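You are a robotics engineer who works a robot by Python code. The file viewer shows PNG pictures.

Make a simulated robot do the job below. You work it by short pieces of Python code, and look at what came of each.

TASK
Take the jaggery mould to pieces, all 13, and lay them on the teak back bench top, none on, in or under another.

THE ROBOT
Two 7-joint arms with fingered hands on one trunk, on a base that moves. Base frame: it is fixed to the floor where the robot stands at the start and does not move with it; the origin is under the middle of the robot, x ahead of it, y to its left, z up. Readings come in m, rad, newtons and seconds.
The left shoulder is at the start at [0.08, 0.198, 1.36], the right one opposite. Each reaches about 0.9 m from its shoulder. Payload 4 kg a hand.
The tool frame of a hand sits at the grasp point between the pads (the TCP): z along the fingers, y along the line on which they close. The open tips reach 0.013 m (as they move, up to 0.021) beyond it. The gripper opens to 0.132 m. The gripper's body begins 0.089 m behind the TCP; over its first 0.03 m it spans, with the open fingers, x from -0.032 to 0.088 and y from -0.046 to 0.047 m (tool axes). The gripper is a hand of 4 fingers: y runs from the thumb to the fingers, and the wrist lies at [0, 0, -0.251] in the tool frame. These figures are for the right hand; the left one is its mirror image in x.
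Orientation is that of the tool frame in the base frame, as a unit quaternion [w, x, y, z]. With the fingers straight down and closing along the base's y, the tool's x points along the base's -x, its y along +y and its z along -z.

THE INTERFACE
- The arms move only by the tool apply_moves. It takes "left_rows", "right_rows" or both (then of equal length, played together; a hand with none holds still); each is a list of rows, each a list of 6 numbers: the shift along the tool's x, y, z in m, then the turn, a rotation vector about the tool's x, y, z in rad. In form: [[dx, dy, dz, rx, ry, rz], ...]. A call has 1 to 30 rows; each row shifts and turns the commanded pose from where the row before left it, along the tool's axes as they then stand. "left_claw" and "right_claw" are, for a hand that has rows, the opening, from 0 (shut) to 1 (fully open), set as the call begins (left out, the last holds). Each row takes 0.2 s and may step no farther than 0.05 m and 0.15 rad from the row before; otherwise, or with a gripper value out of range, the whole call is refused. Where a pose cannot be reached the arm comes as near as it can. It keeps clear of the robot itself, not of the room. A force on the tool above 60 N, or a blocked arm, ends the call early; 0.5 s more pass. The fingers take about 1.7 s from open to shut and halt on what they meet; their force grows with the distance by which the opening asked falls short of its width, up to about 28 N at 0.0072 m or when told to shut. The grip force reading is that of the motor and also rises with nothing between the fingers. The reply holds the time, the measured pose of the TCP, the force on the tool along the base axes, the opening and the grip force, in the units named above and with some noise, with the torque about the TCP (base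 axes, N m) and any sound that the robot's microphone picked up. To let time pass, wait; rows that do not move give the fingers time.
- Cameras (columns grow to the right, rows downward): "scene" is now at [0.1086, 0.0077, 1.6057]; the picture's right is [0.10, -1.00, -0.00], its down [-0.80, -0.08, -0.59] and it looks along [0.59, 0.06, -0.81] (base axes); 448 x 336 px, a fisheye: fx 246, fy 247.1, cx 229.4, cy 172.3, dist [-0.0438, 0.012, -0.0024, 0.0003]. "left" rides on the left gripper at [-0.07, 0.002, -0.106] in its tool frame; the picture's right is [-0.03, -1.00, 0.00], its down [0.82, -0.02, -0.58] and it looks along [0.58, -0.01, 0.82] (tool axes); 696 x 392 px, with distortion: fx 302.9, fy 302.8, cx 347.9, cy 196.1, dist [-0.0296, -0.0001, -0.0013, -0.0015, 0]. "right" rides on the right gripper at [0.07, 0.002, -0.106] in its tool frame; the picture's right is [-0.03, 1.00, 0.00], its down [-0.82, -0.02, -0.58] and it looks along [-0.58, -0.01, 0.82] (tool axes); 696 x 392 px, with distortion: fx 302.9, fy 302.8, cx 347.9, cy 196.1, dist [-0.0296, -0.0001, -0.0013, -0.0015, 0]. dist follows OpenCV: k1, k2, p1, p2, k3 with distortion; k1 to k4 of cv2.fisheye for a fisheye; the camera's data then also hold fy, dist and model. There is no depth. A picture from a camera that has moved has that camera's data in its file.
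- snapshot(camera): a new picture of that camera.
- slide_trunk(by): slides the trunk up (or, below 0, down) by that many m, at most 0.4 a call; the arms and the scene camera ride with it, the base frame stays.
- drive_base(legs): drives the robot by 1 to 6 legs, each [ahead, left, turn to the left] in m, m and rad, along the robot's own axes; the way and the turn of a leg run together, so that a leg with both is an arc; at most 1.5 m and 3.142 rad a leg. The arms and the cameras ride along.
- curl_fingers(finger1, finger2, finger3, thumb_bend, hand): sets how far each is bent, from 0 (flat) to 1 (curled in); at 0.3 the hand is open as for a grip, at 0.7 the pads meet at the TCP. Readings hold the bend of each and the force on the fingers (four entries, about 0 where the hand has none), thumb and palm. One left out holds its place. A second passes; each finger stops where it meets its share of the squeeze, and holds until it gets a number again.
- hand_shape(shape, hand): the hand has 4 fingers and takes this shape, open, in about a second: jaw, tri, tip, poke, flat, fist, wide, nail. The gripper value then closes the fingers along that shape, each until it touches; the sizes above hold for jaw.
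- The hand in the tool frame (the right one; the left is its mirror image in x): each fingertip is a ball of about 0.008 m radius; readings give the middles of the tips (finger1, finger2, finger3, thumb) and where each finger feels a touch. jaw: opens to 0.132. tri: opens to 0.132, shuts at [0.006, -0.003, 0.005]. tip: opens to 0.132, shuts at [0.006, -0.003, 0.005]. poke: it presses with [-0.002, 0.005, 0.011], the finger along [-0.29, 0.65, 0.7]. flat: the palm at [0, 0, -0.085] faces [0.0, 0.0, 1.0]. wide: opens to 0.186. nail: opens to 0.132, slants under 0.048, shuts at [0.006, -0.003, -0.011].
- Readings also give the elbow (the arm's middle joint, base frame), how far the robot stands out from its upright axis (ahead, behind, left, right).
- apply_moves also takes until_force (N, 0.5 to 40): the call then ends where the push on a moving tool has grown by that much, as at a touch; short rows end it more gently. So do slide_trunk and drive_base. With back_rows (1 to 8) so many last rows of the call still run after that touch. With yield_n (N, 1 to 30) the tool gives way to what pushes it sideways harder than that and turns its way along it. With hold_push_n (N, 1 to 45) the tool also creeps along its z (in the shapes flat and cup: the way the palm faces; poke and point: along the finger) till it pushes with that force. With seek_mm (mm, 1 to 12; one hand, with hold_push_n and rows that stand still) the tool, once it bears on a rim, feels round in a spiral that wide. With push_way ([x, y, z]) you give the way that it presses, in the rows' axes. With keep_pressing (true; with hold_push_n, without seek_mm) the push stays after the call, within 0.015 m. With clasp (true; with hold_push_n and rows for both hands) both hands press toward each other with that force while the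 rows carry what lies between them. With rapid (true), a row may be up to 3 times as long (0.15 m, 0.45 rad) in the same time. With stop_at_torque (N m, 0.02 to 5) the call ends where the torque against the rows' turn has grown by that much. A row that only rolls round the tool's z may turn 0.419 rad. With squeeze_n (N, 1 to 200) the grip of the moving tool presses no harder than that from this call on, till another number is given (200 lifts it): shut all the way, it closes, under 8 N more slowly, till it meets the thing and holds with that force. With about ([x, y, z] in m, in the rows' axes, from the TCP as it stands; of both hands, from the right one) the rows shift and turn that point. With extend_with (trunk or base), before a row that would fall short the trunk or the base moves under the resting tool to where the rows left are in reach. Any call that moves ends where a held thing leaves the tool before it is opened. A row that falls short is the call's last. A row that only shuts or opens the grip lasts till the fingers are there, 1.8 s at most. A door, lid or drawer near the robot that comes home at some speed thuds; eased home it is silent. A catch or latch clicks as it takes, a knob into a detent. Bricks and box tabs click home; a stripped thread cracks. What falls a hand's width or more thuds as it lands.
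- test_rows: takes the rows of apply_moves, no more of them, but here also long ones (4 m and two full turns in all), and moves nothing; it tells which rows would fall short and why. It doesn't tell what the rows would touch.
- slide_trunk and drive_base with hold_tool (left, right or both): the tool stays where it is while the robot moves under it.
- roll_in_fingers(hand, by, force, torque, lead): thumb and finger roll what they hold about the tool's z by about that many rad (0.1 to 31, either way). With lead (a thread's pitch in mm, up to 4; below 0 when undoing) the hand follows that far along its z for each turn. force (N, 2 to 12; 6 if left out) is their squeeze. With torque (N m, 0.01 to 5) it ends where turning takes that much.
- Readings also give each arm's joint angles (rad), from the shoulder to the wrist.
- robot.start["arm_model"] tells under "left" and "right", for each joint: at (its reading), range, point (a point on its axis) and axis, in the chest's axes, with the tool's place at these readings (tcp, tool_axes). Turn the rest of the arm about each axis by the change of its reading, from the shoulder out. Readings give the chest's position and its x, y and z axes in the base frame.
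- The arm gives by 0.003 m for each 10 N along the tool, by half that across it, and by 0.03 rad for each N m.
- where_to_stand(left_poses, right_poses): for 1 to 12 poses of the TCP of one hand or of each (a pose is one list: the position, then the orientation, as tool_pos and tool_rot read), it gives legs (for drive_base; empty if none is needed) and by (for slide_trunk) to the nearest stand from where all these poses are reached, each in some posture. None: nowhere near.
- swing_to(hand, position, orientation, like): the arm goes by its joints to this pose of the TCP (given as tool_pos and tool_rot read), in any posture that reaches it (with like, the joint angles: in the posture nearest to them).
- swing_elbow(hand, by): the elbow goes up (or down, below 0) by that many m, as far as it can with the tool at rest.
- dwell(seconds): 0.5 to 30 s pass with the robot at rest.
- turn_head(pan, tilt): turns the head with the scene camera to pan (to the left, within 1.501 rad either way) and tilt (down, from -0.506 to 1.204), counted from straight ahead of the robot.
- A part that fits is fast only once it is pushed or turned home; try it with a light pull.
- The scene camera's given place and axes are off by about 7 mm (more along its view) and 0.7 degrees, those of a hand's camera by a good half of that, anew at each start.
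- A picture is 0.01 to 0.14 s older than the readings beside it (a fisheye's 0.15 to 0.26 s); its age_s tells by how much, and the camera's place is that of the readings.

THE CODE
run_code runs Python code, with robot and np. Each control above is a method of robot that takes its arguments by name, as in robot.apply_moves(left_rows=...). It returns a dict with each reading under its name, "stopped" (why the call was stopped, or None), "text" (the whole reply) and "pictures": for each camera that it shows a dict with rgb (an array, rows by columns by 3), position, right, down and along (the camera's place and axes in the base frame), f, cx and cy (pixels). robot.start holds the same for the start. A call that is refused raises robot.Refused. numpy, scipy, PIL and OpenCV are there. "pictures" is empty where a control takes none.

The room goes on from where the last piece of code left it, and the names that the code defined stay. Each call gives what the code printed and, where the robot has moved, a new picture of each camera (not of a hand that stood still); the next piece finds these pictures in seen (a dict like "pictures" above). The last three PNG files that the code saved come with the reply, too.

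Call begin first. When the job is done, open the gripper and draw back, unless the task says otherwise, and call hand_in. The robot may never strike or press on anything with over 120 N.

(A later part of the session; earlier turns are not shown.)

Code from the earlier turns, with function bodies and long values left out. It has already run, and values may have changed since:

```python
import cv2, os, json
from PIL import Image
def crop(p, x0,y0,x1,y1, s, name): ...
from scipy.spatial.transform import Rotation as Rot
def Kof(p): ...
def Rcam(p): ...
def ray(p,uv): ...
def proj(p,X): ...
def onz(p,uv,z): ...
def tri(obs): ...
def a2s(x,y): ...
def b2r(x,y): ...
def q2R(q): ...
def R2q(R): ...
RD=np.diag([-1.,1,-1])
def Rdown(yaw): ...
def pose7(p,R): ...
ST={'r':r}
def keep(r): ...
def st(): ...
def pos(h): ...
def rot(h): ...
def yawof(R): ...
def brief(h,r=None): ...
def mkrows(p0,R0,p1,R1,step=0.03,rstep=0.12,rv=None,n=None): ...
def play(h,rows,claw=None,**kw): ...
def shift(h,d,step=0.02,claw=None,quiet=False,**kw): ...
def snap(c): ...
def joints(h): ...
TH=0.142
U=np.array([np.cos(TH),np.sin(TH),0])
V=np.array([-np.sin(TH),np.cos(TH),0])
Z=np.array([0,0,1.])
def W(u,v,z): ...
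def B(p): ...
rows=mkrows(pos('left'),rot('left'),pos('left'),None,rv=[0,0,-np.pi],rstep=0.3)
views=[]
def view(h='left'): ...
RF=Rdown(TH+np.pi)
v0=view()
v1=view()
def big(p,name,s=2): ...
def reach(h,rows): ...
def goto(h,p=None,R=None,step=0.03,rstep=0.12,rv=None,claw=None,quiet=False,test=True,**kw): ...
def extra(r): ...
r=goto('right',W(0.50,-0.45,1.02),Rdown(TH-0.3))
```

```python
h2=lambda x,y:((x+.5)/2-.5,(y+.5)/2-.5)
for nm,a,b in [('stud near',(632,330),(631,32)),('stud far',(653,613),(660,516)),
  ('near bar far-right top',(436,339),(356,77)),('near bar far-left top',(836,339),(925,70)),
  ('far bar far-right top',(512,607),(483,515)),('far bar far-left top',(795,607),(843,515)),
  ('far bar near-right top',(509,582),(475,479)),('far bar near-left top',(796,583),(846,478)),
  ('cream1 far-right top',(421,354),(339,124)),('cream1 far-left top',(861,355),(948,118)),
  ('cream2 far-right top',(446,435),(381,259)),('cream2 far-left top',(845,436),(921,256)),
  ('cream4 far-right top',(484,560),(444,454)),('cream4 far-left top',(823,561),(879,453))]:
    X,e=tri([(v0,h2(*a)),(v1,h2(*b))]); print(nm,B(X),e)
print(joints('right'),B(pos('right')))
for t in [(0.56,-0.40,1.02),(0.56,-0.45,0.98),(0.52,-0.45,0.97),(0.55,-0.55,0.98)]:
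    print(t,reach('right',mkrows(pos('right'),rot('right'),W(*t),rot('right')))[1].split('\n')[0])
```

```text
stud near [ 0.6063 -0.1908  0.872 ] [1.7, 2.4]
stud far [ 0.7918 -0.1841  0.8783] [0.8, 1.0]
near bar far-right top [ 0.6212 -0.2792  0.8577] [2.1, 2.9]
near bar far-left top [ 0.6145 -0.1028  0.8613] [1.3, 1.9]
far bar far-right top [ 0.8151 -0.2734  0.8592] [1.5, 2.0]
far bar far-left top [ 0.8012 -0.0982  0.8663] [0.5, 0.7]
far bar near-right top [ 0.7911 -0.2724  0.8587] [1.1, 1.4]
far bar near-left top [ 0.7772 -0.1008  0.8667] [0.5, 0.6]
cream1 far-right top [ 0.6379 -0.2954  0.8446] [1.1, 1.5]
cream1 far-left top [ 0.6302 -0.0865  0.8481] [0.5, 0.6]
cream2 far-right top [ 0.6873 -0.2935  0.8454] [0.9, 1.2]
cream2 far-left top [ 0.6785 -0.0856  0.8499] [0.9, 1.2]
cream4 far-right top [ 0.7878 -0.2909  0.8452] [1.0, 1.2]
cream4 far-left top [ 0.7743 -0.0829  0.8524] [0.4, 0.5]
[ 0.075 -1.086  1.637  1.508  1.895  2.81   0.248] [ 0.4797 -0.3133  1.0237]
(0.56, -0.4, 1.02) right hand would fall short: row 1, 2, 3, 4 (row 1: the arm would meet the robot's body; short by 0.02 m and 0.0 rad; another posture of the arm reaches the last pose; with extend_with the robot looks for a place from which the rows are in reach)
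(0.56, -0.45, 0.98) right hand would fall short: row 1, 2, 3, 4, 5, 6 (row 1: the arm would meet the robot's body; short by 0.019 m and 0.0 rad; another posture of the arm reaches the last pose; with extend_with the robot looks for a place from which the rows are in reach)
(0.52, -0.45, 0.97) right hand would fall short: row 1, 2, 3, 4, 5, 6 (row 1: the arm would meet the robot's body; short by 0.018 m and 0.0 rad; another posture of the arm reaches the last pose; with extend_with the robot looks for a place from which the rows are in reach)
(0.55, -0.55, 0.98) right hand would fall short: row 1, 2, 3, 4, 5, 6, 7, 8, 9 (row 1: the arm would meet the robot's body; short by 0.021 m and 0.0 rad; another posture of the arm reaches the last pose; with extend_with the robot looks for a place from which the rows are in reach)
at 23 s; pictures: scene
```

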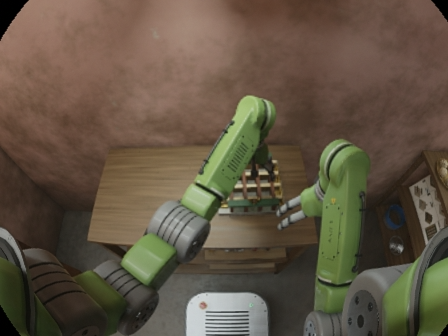

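```python
r=goto('left',W(0.64,0.08,0.98))
p0,R0=pos('right'),rot('right')
for mid in [(0.58,-0.313,1.02),(0.58,-0.30,0.99)]:
    rows=mkrows(p0,R0,W(*mid),R0)+mkrows(W(*mid),R0,W(0.50,-0.62,1.02),R0)
    ok,t=reach('right',rows);print(mid,t)
    if ok:
        r=play('right',rows);brief('right');print(joints('right'));break
```

```text
t=26.1 left pos [0.6235 0.1714 0.9801] yaw -3.004 z [-0.002 -0.006 -1.   ] F [0.8, 0.3, 0.6] T [-0.05, -0.01, -0.01] gap 0.1317 gf 0.1 stop: None
(0.58, -0.313, 1.02) every row is in reach
right fingertips at the last pose, as now bent (base frame): [[0.555, -0.473, 1.014], [0.591, -0.468, 1.015], [0.612, -0.614, 1.015], [0.576, -0.619, 1.014]]
t=30.3 right pos [ 0.5821 -0.5424  1.021 ] yaw 0.144 z [ 0.01   0.005 -1.   ] F [0.1, -0.8, -0.7] T [0.01, -0.02, -0.01] gap 0.132 gf 0.0 stop: None
[ 0.869 -0.225  1.459  0.766  2.047  2.649 -0.4  ]
at 30 s; pictures: scene, right, left
```

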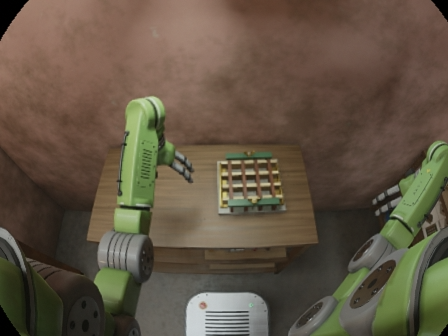

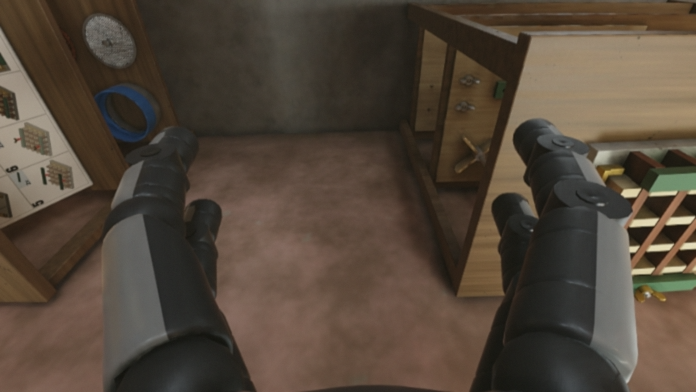

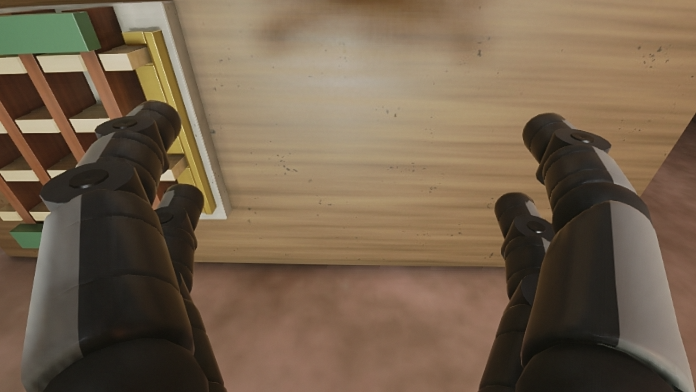

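```python
r=goto('right',W(0.50,-0.66,1.0),Rdown(TH-1.5),rstep=0.14)
p=snap('right'); big(p,'a.png',2)
print(B(onz(p,(348,196),0.45)))
```

```text
t=33.0 right pos [ 0.59   -0.5838  0.9983] yaw -1.360 z [-0.001 -0.004 -1.   ] F [-0.3, -0.8, -0.1] T [-0.02, -0.03, -0.03] gap 0.132 gf 0.0 stop: None
[ 0.5187 -1.0578  0.45  ]
at 33 s; pictures: scene, right, a.png
```

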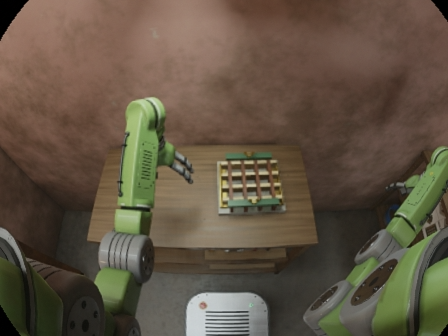

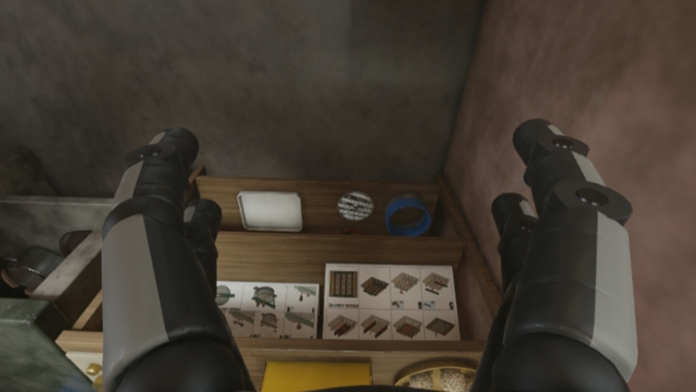

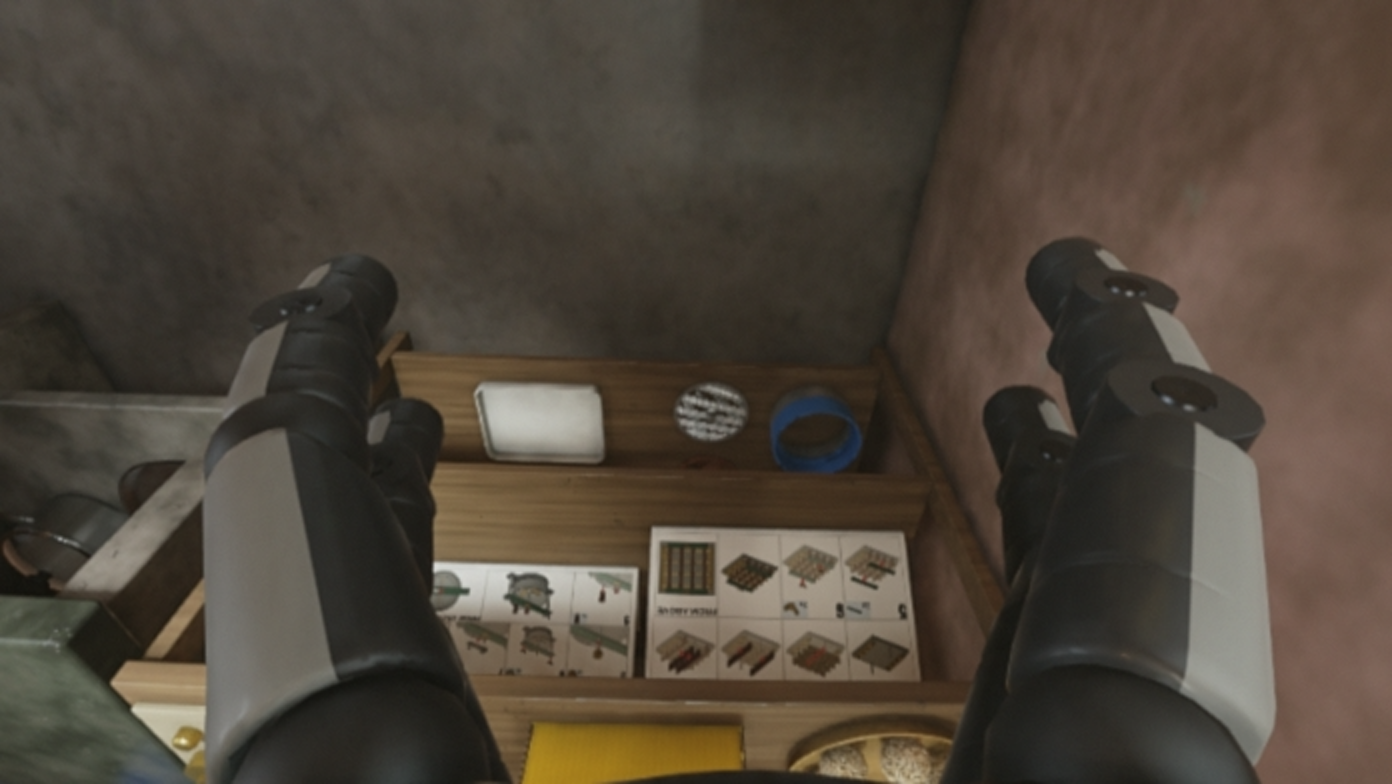

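```python
R=Rdown(TH-1.5)
rows=mkrows(pos('right'),rot('right'),W(0.52,-0.80,0.85),R)
ok,t=reach('right',rows);print(t)
print(B(onz(p,(330,340),0.76)))
if ok:
    r=play('right',rows);brief('right')
p2=snap('right')
im=np.rot90(p2['rgb'],2)
big({'rgb':np.ascontiguousarray(im)},'a.png',2)
```

```text
every row is in reach
right fingertips at the last pose, as now bent (base frame): [[0.697, -0.684, 0.846], [0.704, -0.72, 0.845], [0.56, -0.751, 0.845], [0.552, -0.716, 0.845]]
[ 0.488  -1.2163  0.76  ]
t=35.1 right pos [ 0.6297 -0.7179  0.8505] yaw -1.355 z [ 0.001  0.002 -1.   ] F [-0.1, -0.5, -0.1] T [0.04, 0.0, -0.03] gap 0.132 gf 0.1 stop: None
at 35 s; pictures: scene, right, a.png
```

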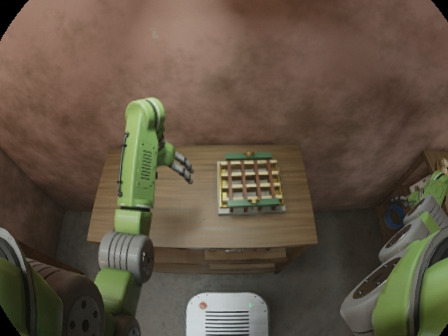

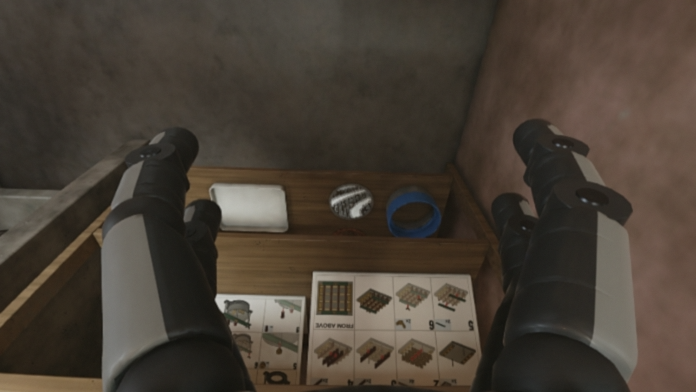

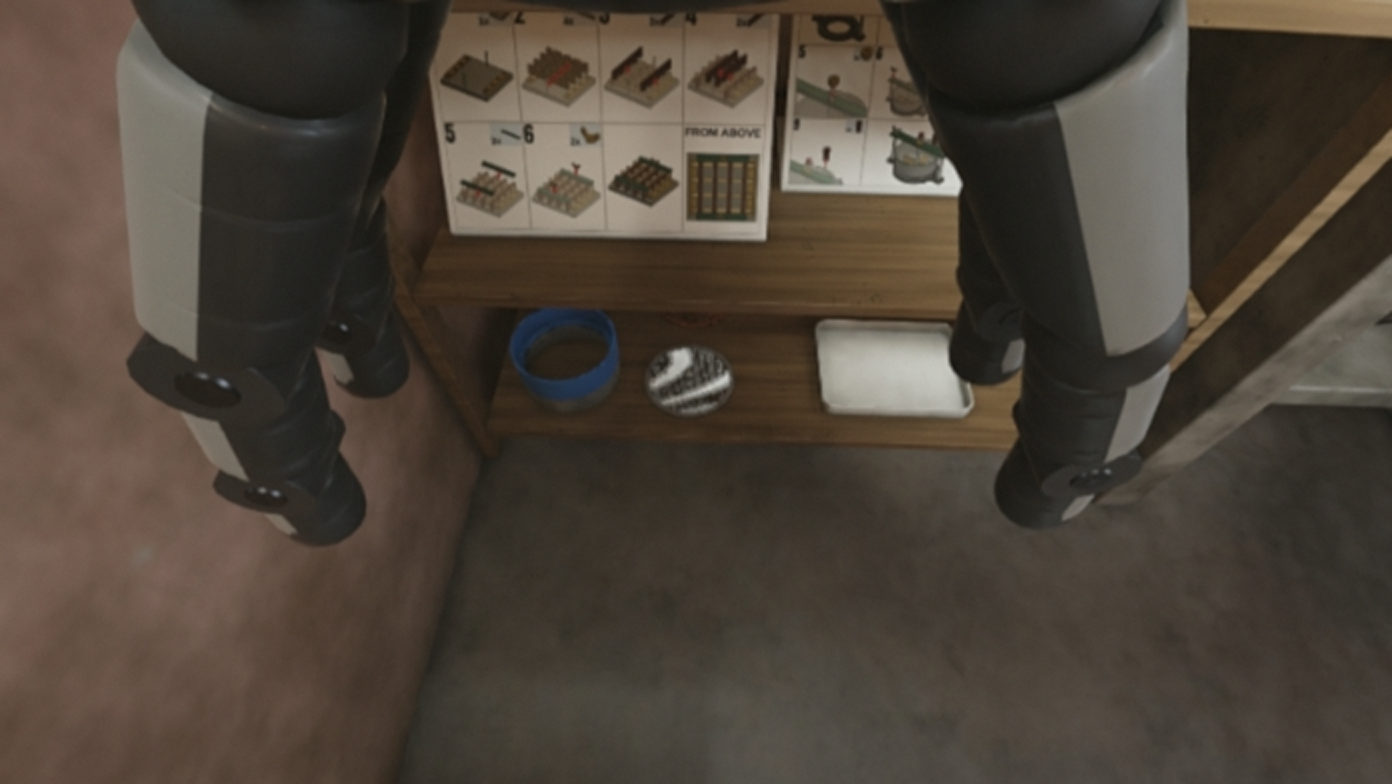

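```python
r=goto('right',W(0.46,-0.62,1.10),Rdown(TH-0.6))
r=goto('left',W(0.58,0.08,1.08))
r=keep(robot.drive_base(legs=[[0.025,-0.13,0]]));extra(r);print(r['stopped'],r['robot x, y, heading'])
r=keep(robot.slide_trunk(by=-0.10));extra(r);brief('left');brief('right');print(r['chest position'],B(np.array(r['chest position'])))
```

```text
Traceback (most recent call last):
  File "code13", line 2, in <module>
    r=goto('right',W(0.46,-0.62,1.10),Rdown(TH-0.6))
  File "code8", line 11, in goto
    if not ok: raise RuntimeError(t)
               ^^^^^^^^^^^^^^^^^^^^^
RuntimeError: right hand would fall short: row 11 (row 11: joint 3, 6 at its end (1 is at the shoulder); short by 0.03 m and 0.087 rad; the last pose is in reach with the trunk moved by 0.05 m; with extend_with the robot looks for a place from which the rows are in reach)
right fingertips at the last pose, as now bent (base frame): [[0.558, -0.474, 1.095], [0.59, -0.49, 1.095], [0.525, -0.623, 1.095], [0.492, -0.607, 1.095]]
at 35 s; pictures: scene
```

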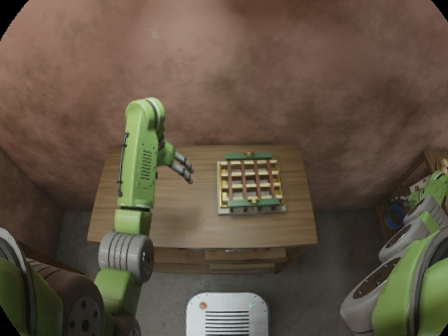

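```python
from scipy.optimize import least_squares
AM=robot.start['arm_model']
def fk(h,q,allpts=False):
    m=AM[h];T=np.eye(4);pts=[]
    for i in range(7):
        a=np.array(m['axis'][i]);a/=np.linalg.norm(a);p=np.array(m['point'][i])
        pts.append((T@np.r_[p,1])[:3])
        Ri=Rot.from_rotvec(a*(q[i]-m['at'][i])).as_matrix()
        Ti=np.eye(4);Ti[:3,:3]=Ri;Ti[:3,3]=p-Ri@p;T=T@Ti
    p=(T@np.r_[m['tcp'],1])[:3];R=T[:3,:3]@np.array(m['tool_axes']).T
    return (p,R,pts) if allpts else (p,R)
def chest():
    return np.array(st()['chest position']),np.array(st()['chest axes']).T
c,Rc=chest();p,R=fk('left',joints('left'));print(c+Rc@p,pos('left'))
def ikc(h,p,R,q0,free_yaw=False):
    lo,hi=np.array(AM[h]['range']).T
    def f(q):
        pp,RR=fk(h,q)
        e=(RR[:,2]-R[:,2]) if free_yaw else Rot.from_matrix(R.T@RR).as_rotvec()
        return np.r_[pp-p,0.3*e,0.001*(q-q0)]
    s=least_squares(f,np.clip(q0,lo+1e-3,hi-1e-3),bounds=(lo,hi),max_nfev=40)
    return s.x,np.linalg.norm(s.fun[:6])
q0=joints('left')
print('     ',' '.join('%.2f'%r for r in np.arange(0.25,0.7,0.05)))
for dz in np.arange(-0.15,-0.65,-0.05):
    print('%.2f'%dz,' '.join(' ok ' if ikc('left',np.array([0.079+r,0.1976,dz]),RD,q0,True)[1]<0.002 else '  - ' for r in np.arange(0.25,0.7,0.05)))
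```

```text
[0.6224 0.1719 0.9808] [0.6232 0.1716 0.9803]
      0.25 0.30 0.35 0.40 0.45 0.50 0.55 0.60 0.65
-0.15   -    -    -    -    -    -   ok   ok    - 
-0.20   -    -    -    -    -   ok   ok   ok    - 
-0.25   -    -    -    -    -   ok   ok   ok    - 
-0.30   -    -    -    -   ok   ok   ok   ok    - 
-0.35  ok   ok   ok   ok   ok   ok   ok   ok    - 
-0.40  ok   ok   ok   ok   ok   ok   ok   ok    - 
-0.45  ok   ok   ok   ok   ok   ok   ok   ok    - 
-0.50  ok   ok   ok   ok   ok   ok   ok   ok    - 
-0.55  ok   ok   ok   ok   ok   ok   ok    -    - 
-0.60  ok   ok   ok   ok   ok   ok    -    -    -
at 35 s; pictures: none, as the robot has not moved
```

```python
r=goto('right',W(0.48,-0.60,1.0),Rdown(TH-0.6))
r=goto('left',W(0.58,0.08,1.02))
r=keep(robot.drive_base(legs=[[0.025,-0.13,0]]));extra(r);print(r['stopped'],r['robot x, y, heading'])
r=keep(robot.slide_trunk(by=-0.06));extra(r);brief('left');brief('right');print(r['chest position'],B(np.array(r['chest position'])))
```

```text
t=37.4 right pos [ 0.562  -0.5229  0.9993] yaw -0.456 z [ 0.003 -0.005 -1.   ] F [1.2, 0.3, 0.3] T [-0.03, -0.01, -0.05] gap 0.132 gf 0.1 stop: None
t=38.5 left pos [0.5634 0.157  1.0194] yaw -3.002 z [ 0.004 -0.004 -1.   ] F [-0.5, -1.2, -0.3] T [0.02, 0.0, 0.0] gap 0.1317 gf 0.0 stop: None
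None [0.1948, -0.2022, 0.144]
t=41.7 left pos [0.6068 0.0311 0.9585] yaw -3.002 z [ 0.    -0.004 -1.   ] F [-0.7, 0.0, -0.9] T [0.0, 0.01, 0.01] gap 0.1317 gf 0.1 stop: None
t=41.7 right pos [ 0.6054 -0.6523  0.9385] yaw -0.462 z [ 0.003  0.003 -1.   ] F [-0.5, -0.5, -0.4] T [-0.01, 0.01, -0.02] gap 0.132 gf 0.0 stop: None
[0.1971, -0.2052, 1.3285] [ 0.1661 -0.231   1.3285]
at 42 s; pictures: scene, right, left
```

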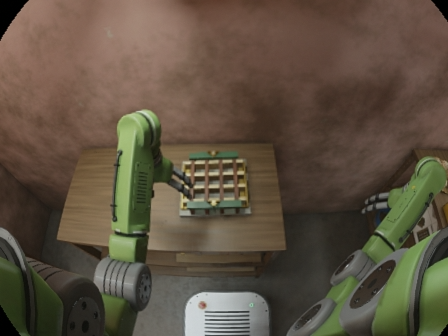

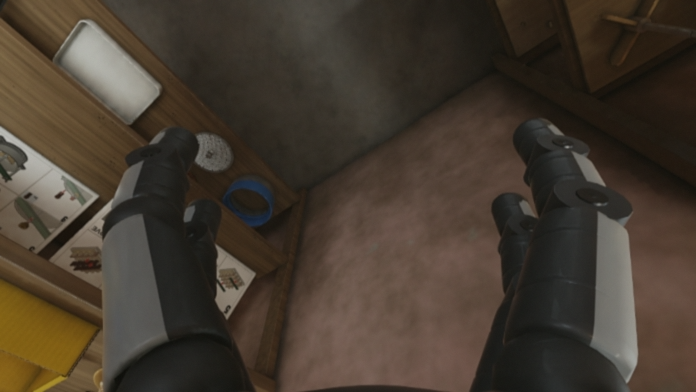

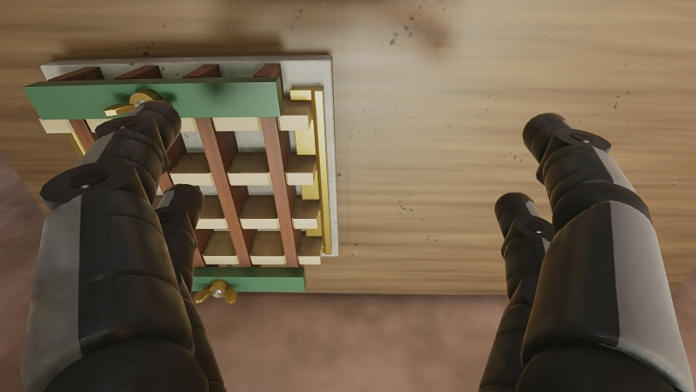

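```python
views=[]
for (u,v,z,y) in [(0.57,-0.19,0.96,0),(0.64,-0.19,0.95,0),(0.70,-0.27,0.96,np.pi/2),(0.70,-0.19,0.96,0),(0.70,-0.11,0.96,-np.pi/2),(0.77,-0.19,0.96,-np.pi)]:
    goto('left',W(u,v,z),Rdown(TH+np.pi+y),rstep=0.14); view(); print(joints('left'))
def up(p,s=2): return cv2.resize(p['rgb'],None,fx=s,fy=s,interpolation=cv2.INTER_CUBIC)
Image.fromarray(np.vstack([up(views[0]),up(views[2])])).save('a.png')
Image.fromarray(np.vstack([up(views[4]),up(views[5])])).save('b.png')
Image.fromarray(np.vstack([up(views[1]),up(views[3])])).save('c.png')
```

```text
t=43.5 left pos [ 0.5889 -0.1081  0.9622] yaw -3.002 z [-0.002  0.002 -1.   ] F [-0.6, -0.3, -0.4] T [-0.02, -0.02, -0.03] gap 0.1317 gf 0.0 stop: None
[-0.459 -0.531  1.436  1.122  1.944  2.754  0.829]
t=45.1 left pos [ 0.6621 -0.0975  0.9485] yaw -2.999 z [-0.008  0.003 -1.   ] F [0.4, -0.4, 0.2] T [0.01, 0.05, 0.01] gap 0.1317 gf 0.1 stop: None
[-0.38  -0.201  1.265  0.888  2.11   2.557  0.918]
t=48.5 left pos [ 0.7326 -0.1684  0.9584] yaw -1.422 z [ 0.    -0.006 -1.   ] F [0.0, 0.3, -0.5] T [0.02, 0.05, -0.03] gap 0.1317 gf 0.0 stop: None
[-0.48   0.382  0.59   1.037  2.016  2.679  2.494]
t=51.8 left pos [ 0.7192 -0.0876  0.9597] yaw -2.997 z [ 0.    -0.004 -1.   ] F [1.0, 0.2, 0.4] T [0.0, 0.0, 0.0] gap 0.1317 gf 0.0 stop: None
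[-0.33   0.082  1.07   0.792  2.14   2.529  0.897]
t=55.0 left pos [ 0.709  -0.0094  0.9608] yaw 1.705 z [-0.002  0.001 -1.   ] F [0.0, 0.4, 1.3] T [-0.02, 0.04, 0.01] gap 0.1317 gf 0.1 stop: None
[-0.169 -0.077  1.389  0.541  2.262  2.354 -0.714]
t=58.4 left pos [ 0.7886 -0.0778  0.9606] yaw 0.142 z [ 0.002 -0.004 -1.   ] F [-0.1, -0.4, 0.7] T [-0.02, -0.02, -0.01] gap 0.1317 gf 0.1 stop: None
[-0.29   0.419  1.063  0.26   2.396  2.157 -2.03 ]
at 59 s; pictures: scene, left, a.png, b.png, c.png
```

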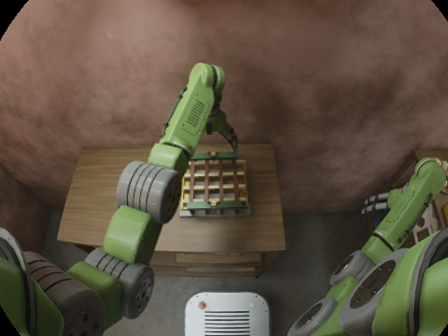

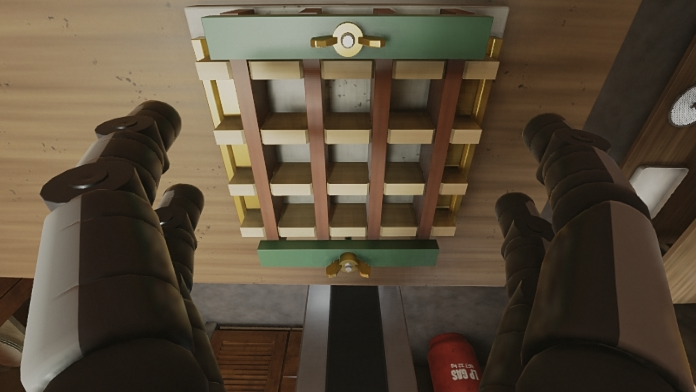

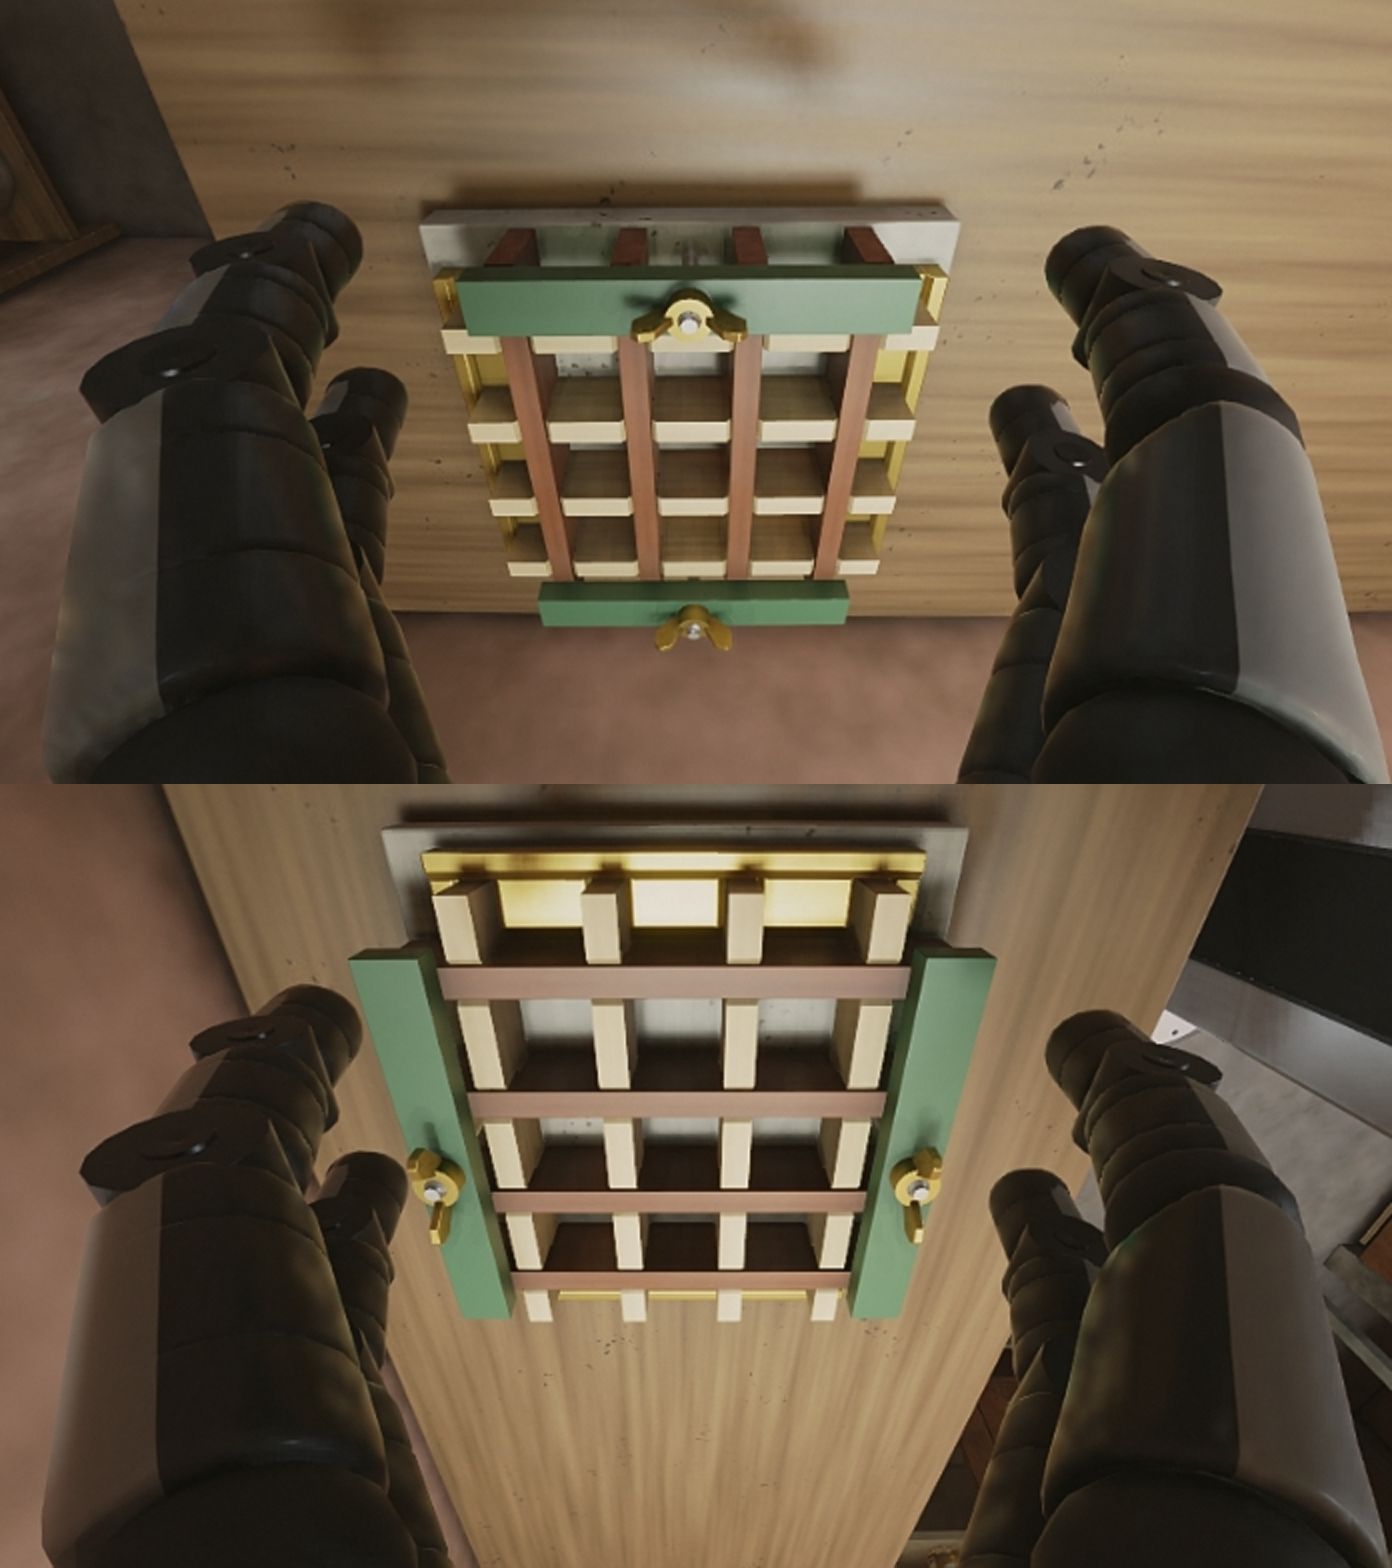

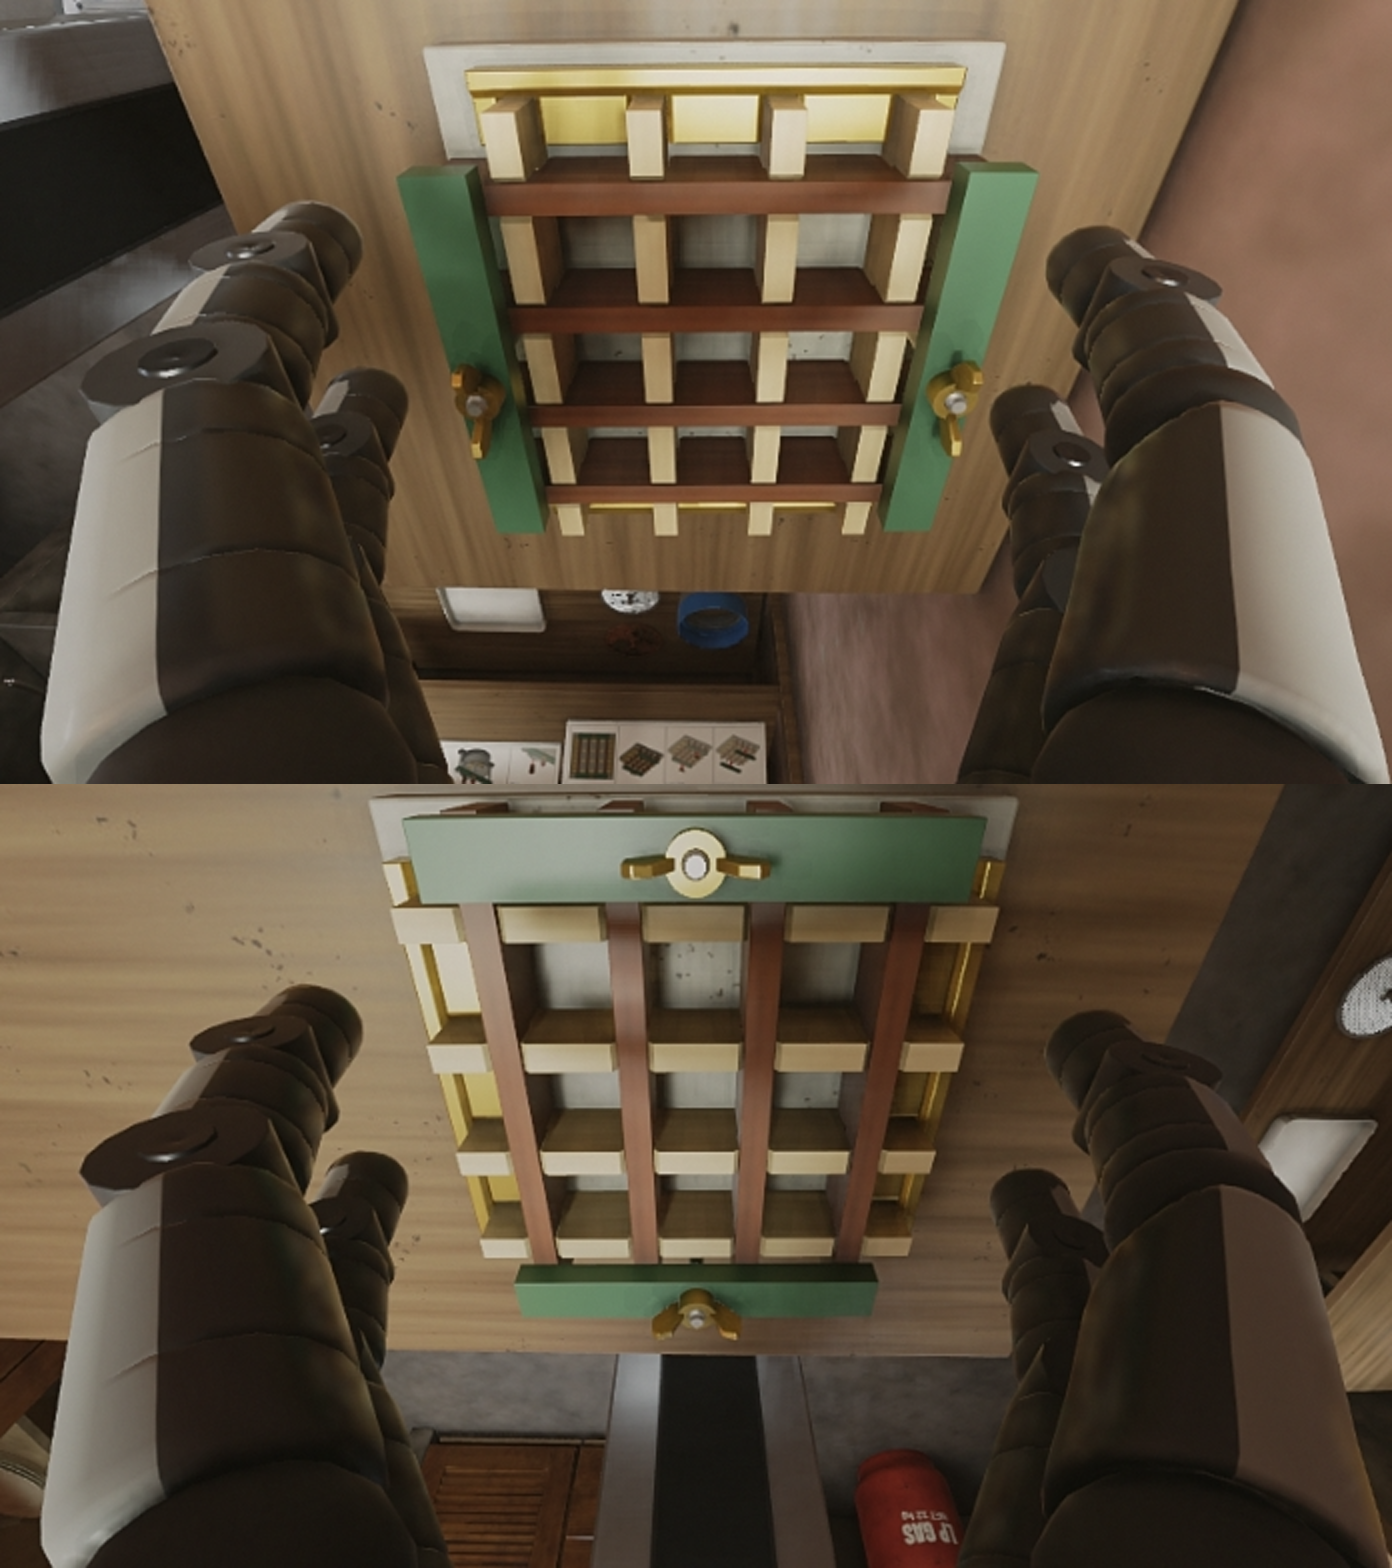

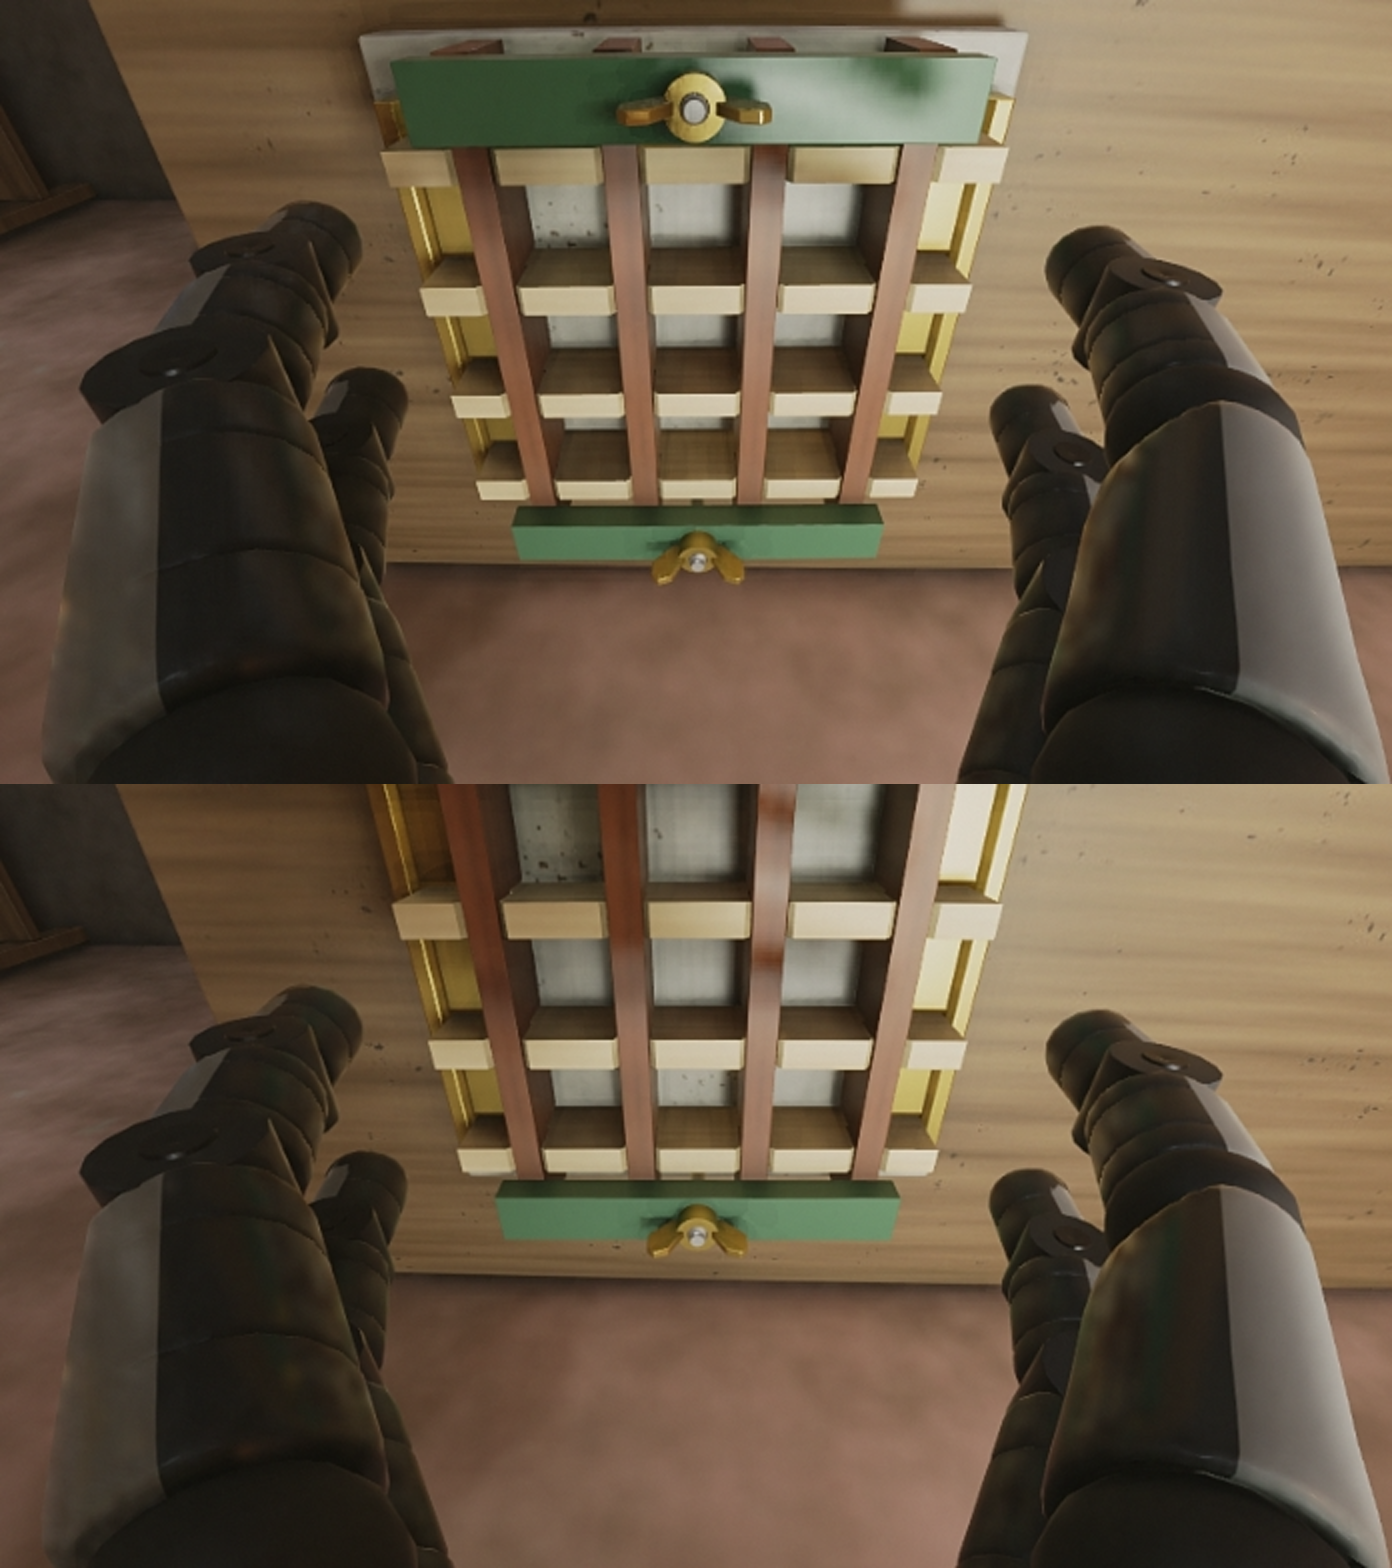

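```python
O={
0:dict(sn=(689,325),sf=(694,630),nbNR=(456,281),nbNL=(920,279),nbFR=(468,333),nbFL=(912,333),fbNR=(538,600),fbNL=(849,597),fbFR=(542,627),fbFL=(846,624),bNR=(419,224),bNL=(960,221),c1FR=(447,354),c1FL=(934,351),c2FR=(472,443),c2FL=(912,441),c3FR=(493,516),c3FL=(893,514),c4FR=(510,576),c4FL=(877,574)),
2:dict(sn=(920,1194),sf=(432,1194),nbNR=(996,958),nbFR=(926,958),nbNL=(897,1318),nbFL=(853,1318),fbFR=(349,960),fbNR=(419,959),fbFL=(462,1318),fbNL=(507,1318),bNR=(968,828),bFR=(382,830),c1NR=(911,894),c1FR=(876,894),c1NL=(834,1322),c1FL=(810,1322),c4FR=(433,896),c4NR=(468,895),c4FL=(528,1322),c4NL=(552,1322),c2NR=(762,893),c2FR=(727,893),c2NL=(741,1322),c2FL=(717,1322),c3NR=(616,894),c3FR=(581,894),c3NL=(646,1322),c3FL=(623,1322)),
4:dict(sn=(476,405),sf=(956,403),nbNL=(397,177),nbFL=(468,175),nbNR=(499,533),nbFR=(543,532),fbNL=(969,171),fbFL=(1038,172),fbNR=(887,531),fbFR=(930,530),bNL=(423,47),bFL=(1005,42),c1NL=(481,113),c1FL=(516,112),c1NR=(561,536),c1FR=(584,536),c2NL=(626,111),c2FL=(661,110),c2NR=(654,536),c2FR=(677,536),c3NL=(772,110),c3FL=(807,110),c3NR=(748,536),c3FR=(771,536),c4NL=(918,109),c4FL=(953,109),c4NR=(841,535),c4FR=(864,535)),
5:dict(sf=(695,865),sn=(697,1322),fbFL=(404,819),fbFR=(985,818),fbNL=(422,905),fbNR=(970,902),nbFL=(514,1283),nbFR=(878,1282),nbNL=(521,1317),nbNR=(871,1316),bFL=(369,799),bFR=(1018,798),c4FL=(391,908),c4FR=(999,907),c4NL=(398,944),c4NR=(991,943),c3FL=(427,1045),c3FR=(963,1043),c2FL=(456,1152),c2FR=(935,1151),c1FL=(481,1239),c1FR=(912,1238)),
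1:dict(sn=(694,110),sf=(698,562),nbNR=(391,62),nbNL=(995,57),nbFR=(410,145),nbFL=(980,143),fbNR=(512,526),fbNL=(883,524),fbFR=(519,559),fbFL=(877,557),bNR=(359,36),bNL=(1028,32),c1FR=(390,187),c1FL=(1001,183),c2FR=(425,317),c2FL=(967,312),c3FR=(455,418),c3FL=(939,414),c4FR=(480,500),c4FL=(915,497)),
3:dict(sf=(698,1238),fbNR=(495,1198),fbNL=(899,1198),fbFR=(504,1240),fbFL=(892,1240),c2FR=(400,940),c2FL=(995,939),c3FR=(434,1069),c3FL=(961,1069),c4FR=(462,1173),c4FL=(933,1173))}
O={i:{k:np.array(h2(x,y%784)) for k,(x,y) in d.items()} for i,d in O.items()}
names=sorted({k for d in O.values() for k in d})
X0=np.array([tri([(views[i],O[i][k]) for i in O if k in O[i]])[0] for k in names])
def corr(p,c,e=None):
    q=dict(p);Rc=Rcam(p);o=np.array(p['position'])+Rc@c[:3];Rn=Rc@Rot.from_rotvec(c[3:6]).as_matrix()
    if e is not None:
        o=o+e[:3];Rn=Rot.from_rotvec(e[3:]).as_matrix()@Rn
    q['position']=o;q['right'],q['down'],q['along']=Rn.T;return q
def res(x):
    c=x[:6];E=x[6:42].reshape(6,6);X=x[42:].reshape(-1,3);out=[]
    for i in O:
        q=corr(views[i],c,E[i]);ks=list(O[i])
        out.append(((proj(q,X[[names.index(k) for k in ks]])-np.array([O[i][k] for k in ks]))/0.5).ravel())
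    out+= [c[:3]/0.003,c[3:]/0.006,(E[:,:3]/0.0004).ravel(),(E[:,3:]/0.0015).ravel()]
    return np.concatenate(out)
s=least_squares(res,np.r_[np.zeros(42),X0.ravel()],x_scale=0.001)
CAL=s.x[:6];print('cal',CAL,'rms',np.sqrt(np.mean(s.fun**2)));print(s.x[6:42].reshape(6,6))
XM=dict(zip(names,s.x[42:].reshape(-1,3)))
for k in names: print(k,B(XM[k]))
```

```text
cal [-0.0019  0.0044  0.0031  0.004   0.0008 -0.0062] rms 0.8556798191024462
[[-0.0001  0.0001  0.0002 -0.0004 -0.0005  0.0003]
 [ 0.      0.0001  0.0003  0.0005 -0.0016 -0.0016]
 [-0.0004  0.0002 -0.0005 -0.0011  0.001   0.0017]
 [ 0.0002 -0.0003 -0.0004 -0.0007  0.0003 -0.0014]
 [-0.0001 -0.0002 -0.0003  0.0013  0.0009  0.0009]
 [ 0.0004  0.0002  0.0007 -0.0001  0.0004  0.0003]]
bFL [ 0.818  -0.0616  0.7996]
bFR [ 0.8268 -0.3083  0.8   ]
bNL [ 0.5919 -0.0704  0.8   ]
bNR [ 0.6008 -0.3167  0.8001]
c1FL [ 0.6359 -0.0855  0.842 ]
c1FR [ 0.6435 -0.2981  0.8424]
c1NL [ 0.6237 -0.0861  0.8421]
c1NR [ 0.6311 -0.2988  0.8421]
c2FL [ 0.6862 -0.0834  0.842 ]
c2FR [ 0.6941 -0.2966  0.8424]
c2NL [ 0.6739 -0.0843  0.842 ]
c2NR [ 0.6821 -0.2971  0.8423]
c3FL [ 0.7366 -0.0818  0.8422]
c3FR [ 0.7444 -0.2946  0.8425]
c3NL [ 0.7245 -0.0825  0.842 ]
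c3NR [ 0.7321 -0.2951  0.8428]
c4FL [ 0.7875 -0.0799  0.8418]
c4FR [ 0.7951 -0.2927  0.8425]
c4NL [ 0.7752 -0.0802  0.842 ]
c4NR [ 0.7829 -0.2933  0.8425]
fbFL [ 0.8163 -0.0964  0.8556]
fbFR [ 0.8226 -0.2741  0.8561]
fbNL [ 0.7923 -0.0975  0.8554]
fbNR [ 0.7989 -0.275   0.8559]
nbFL [ 0.62   -0.1033  0.8557]
nbFR [ 0.6259 -0.2814  0.8555]
nbNL [ 0.5962 -0.1048  0.8557]
nbNR [ 0.6026 -0.2821  0.856 ]
sf [ 0.8076 -0.1855  0.8681]
sn [ 0.6113 -0.1926  0.8694]
at 59 s; pictures: none, as the robot has not moved
```

```python
MY=TH+0.036
MA=np.array([np.cos(MY),np.sin(MY),0]);MB=np.array([-np.sin(MY),np.cos(MY),0])
MC=(XM['sn']+XM['sf'])/2;MC[2]=0
def M(a,b,z): return MC+a*MA+b*MB+z*Z
def toM(p): d=np.array(p)-MC; return np.array([d@MA,d@MB,d[2]])
def cv_(p): return corr(p,CAL)
def view(h='left'):
    keep(robot.dwell(seconds=0.5))
    p=snap(h); p['tool_pos']=pos(h); p['tool_R']=rot(h); p['hand']=h
    return corr(p,CAL) if h=='left' else p
CV=[cv_(p) for p in views]
def claw(h,c,n=1,**kw):
    r=play(h,[[0]*6]*n,claw=c,**kw);return r
def tips(h): return np.array(st()[h+'_fingertips'])
def meanF(h,s=0.6):
    r=keep(robot.dwell(seconds=s));return np.array(r[h+'_contact_force']),np.array(r[h+'_wrist_torque'])
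RM=Rdown(MY+np.pi)
goto('left',W(0.66,0.05,0.96),Rdown(MY+np.pi/2),rstep=0.14)
goto('left',W(0.62,0.07,0.88),RM,rstep=0.14)
for c in [0.6,0.4,0.3,0.2,0.1,0.0]:
    r=claw('left',c);print(c,r['left_finger_gap'],tips('left').ravel())
r=claw('left',0.1)
goto('left',W(0.62,0.07,0.825),RM)
r=shift('left',[0,0,-0.05],step=0.002,until_force=2.5);print(meanF('left'),pos('left'),tips('left'))
shift('left',[0,0,0.05])
```

```text
t=61.8 left pos [0.6481 0.1391 0.9595] yaw 1.746 z [-0.001 -0.004 -1.   ] F [-0.5, 0.2, -0.4] T [0.03, 0.0, 0.0] gap 0.1317 gf 0.0 stop: None
t=65.2 left pos [0.6029 0.1599 0.8806] yaw -2.963 z [-0.     0.004 -1.   ] F [0.0, 0.6, -0.4] T [0.04, 0.02, 0.02] gap 0.1317 gf 0.1 stop: None
   >> left_mean force: [-0.01, 0.1, -0.01]
   >> right_mean force: [-0.28, -0.05, -0.23]
0.6 0.0779 [-0.0181  0.0462  0.0045  0.0184  0.0469  0.0055  0.0177 -0.0464  0.0047 -0.0181 -0.0473  0.0056]
   >> left_mean force: [-0.24, -0.2, 0.05]
   >> right_mean force: [0.05, 0.01, 0.34]
0.4 0.0511 [-0.0181  0.0342  0.0061  0.0172  0.0338  0.0056  0.0169 -0.0343  0.006  -0.0185 -0.0351  0.0061]
   >> left_mean force: [-0.29, -0.44, 0.16]
   >> right_mean force: [-0.16, -0.25, 0.13]
0.3 0.039 [-0.0181  0.0268  0.0043  0.0176  0.0273  0.0056  0.0182 -0.0271  0.0053 -0.018  -0.0279  0.0052]
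   >> left_mean force: [-0.02, 0.04, -0.18]
   >> right_mean force: [0.06, -0.21, 0.03]
0.2 0.0269 [-0.0186  0.0203  0.0053  0.0183  0.0198  0.005   0.018  -0.0211  0.005  -0.0176 -0.021   0.0045]
   >> left_mean force: [0.18, -0.08, 0.06]
   >> right_mean force: [0.04, -0.05, 0.11]
0.1 0.012 [-0.0184  0.0116  0.0049  0.0175  0.013   0.0047  0.0176 -0.0125  0.0056 -0.0176 -0.0141  0.0053]
   >> left_mean force: [0.0, -0.16, -0.16]
   >> right_mean force: [0.08, -0.27, 0.16]
0.0 0.0001 [-0.0185  0.0052  0.0041  0.0177  0.005   0.0047  0.0174 -0.0054  0.0057 -0.0179 -0.0046  0.0042]
   >> left_mean force: [-0.13, -0.01, -0.11]
   >> right_mean force: [-0.05, 0.2, -0.11]
t=74.6 left pos [0.6028 0.1565 0.8231] yaw -2.963 z [-0.     0.004 -1.   ] F [-0.4, 0.4, 0.0] T [0.01, 0.04, 0.02] gap 0.0132 gf 0.1 stop: None
   >> stopped in row 16 (left hand): the force on the tool changed by as much as was asked; the commanded pose now lies on the row's line, as far along as the tool got
t=78.3 left pos [0.604  0.1569 0.7962] yaw -2.963 z [ 0.002  0.004 -1.   ] F [-0.9, 0.1, 0.1] T [0.02, 0.01, 0.01] gap 0.0132 gf 0.0 stop: stopped in row 16 (left hand): the force on the tool changed by as much as was asked; the commanded pose now lies on the row's line, as far along as the tool got
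(array([-0.6, -0.9, -0.1]), array([0.  , 0.  , 0.01])) [0.6038 0.1564 0.7961] [[-0.0189  0.0137  0.0049]
 [ 0.0173  0.0141  0.0048]
 [ 0.0178 -0.0155  0.0046]
 [-0.0184 -0.015   0.0049]]
t=79.9 left pos [0.6042 0.1575 0.8432] yaw -2.963 z [ 0.002  0.002 -1.   ] F [-0.1, -0.3, 0.1] T [0.01, -0.01, 0.01] gap 0.0132 gf 0.0 stop: None
at 80 s; pictures: scene, left
```

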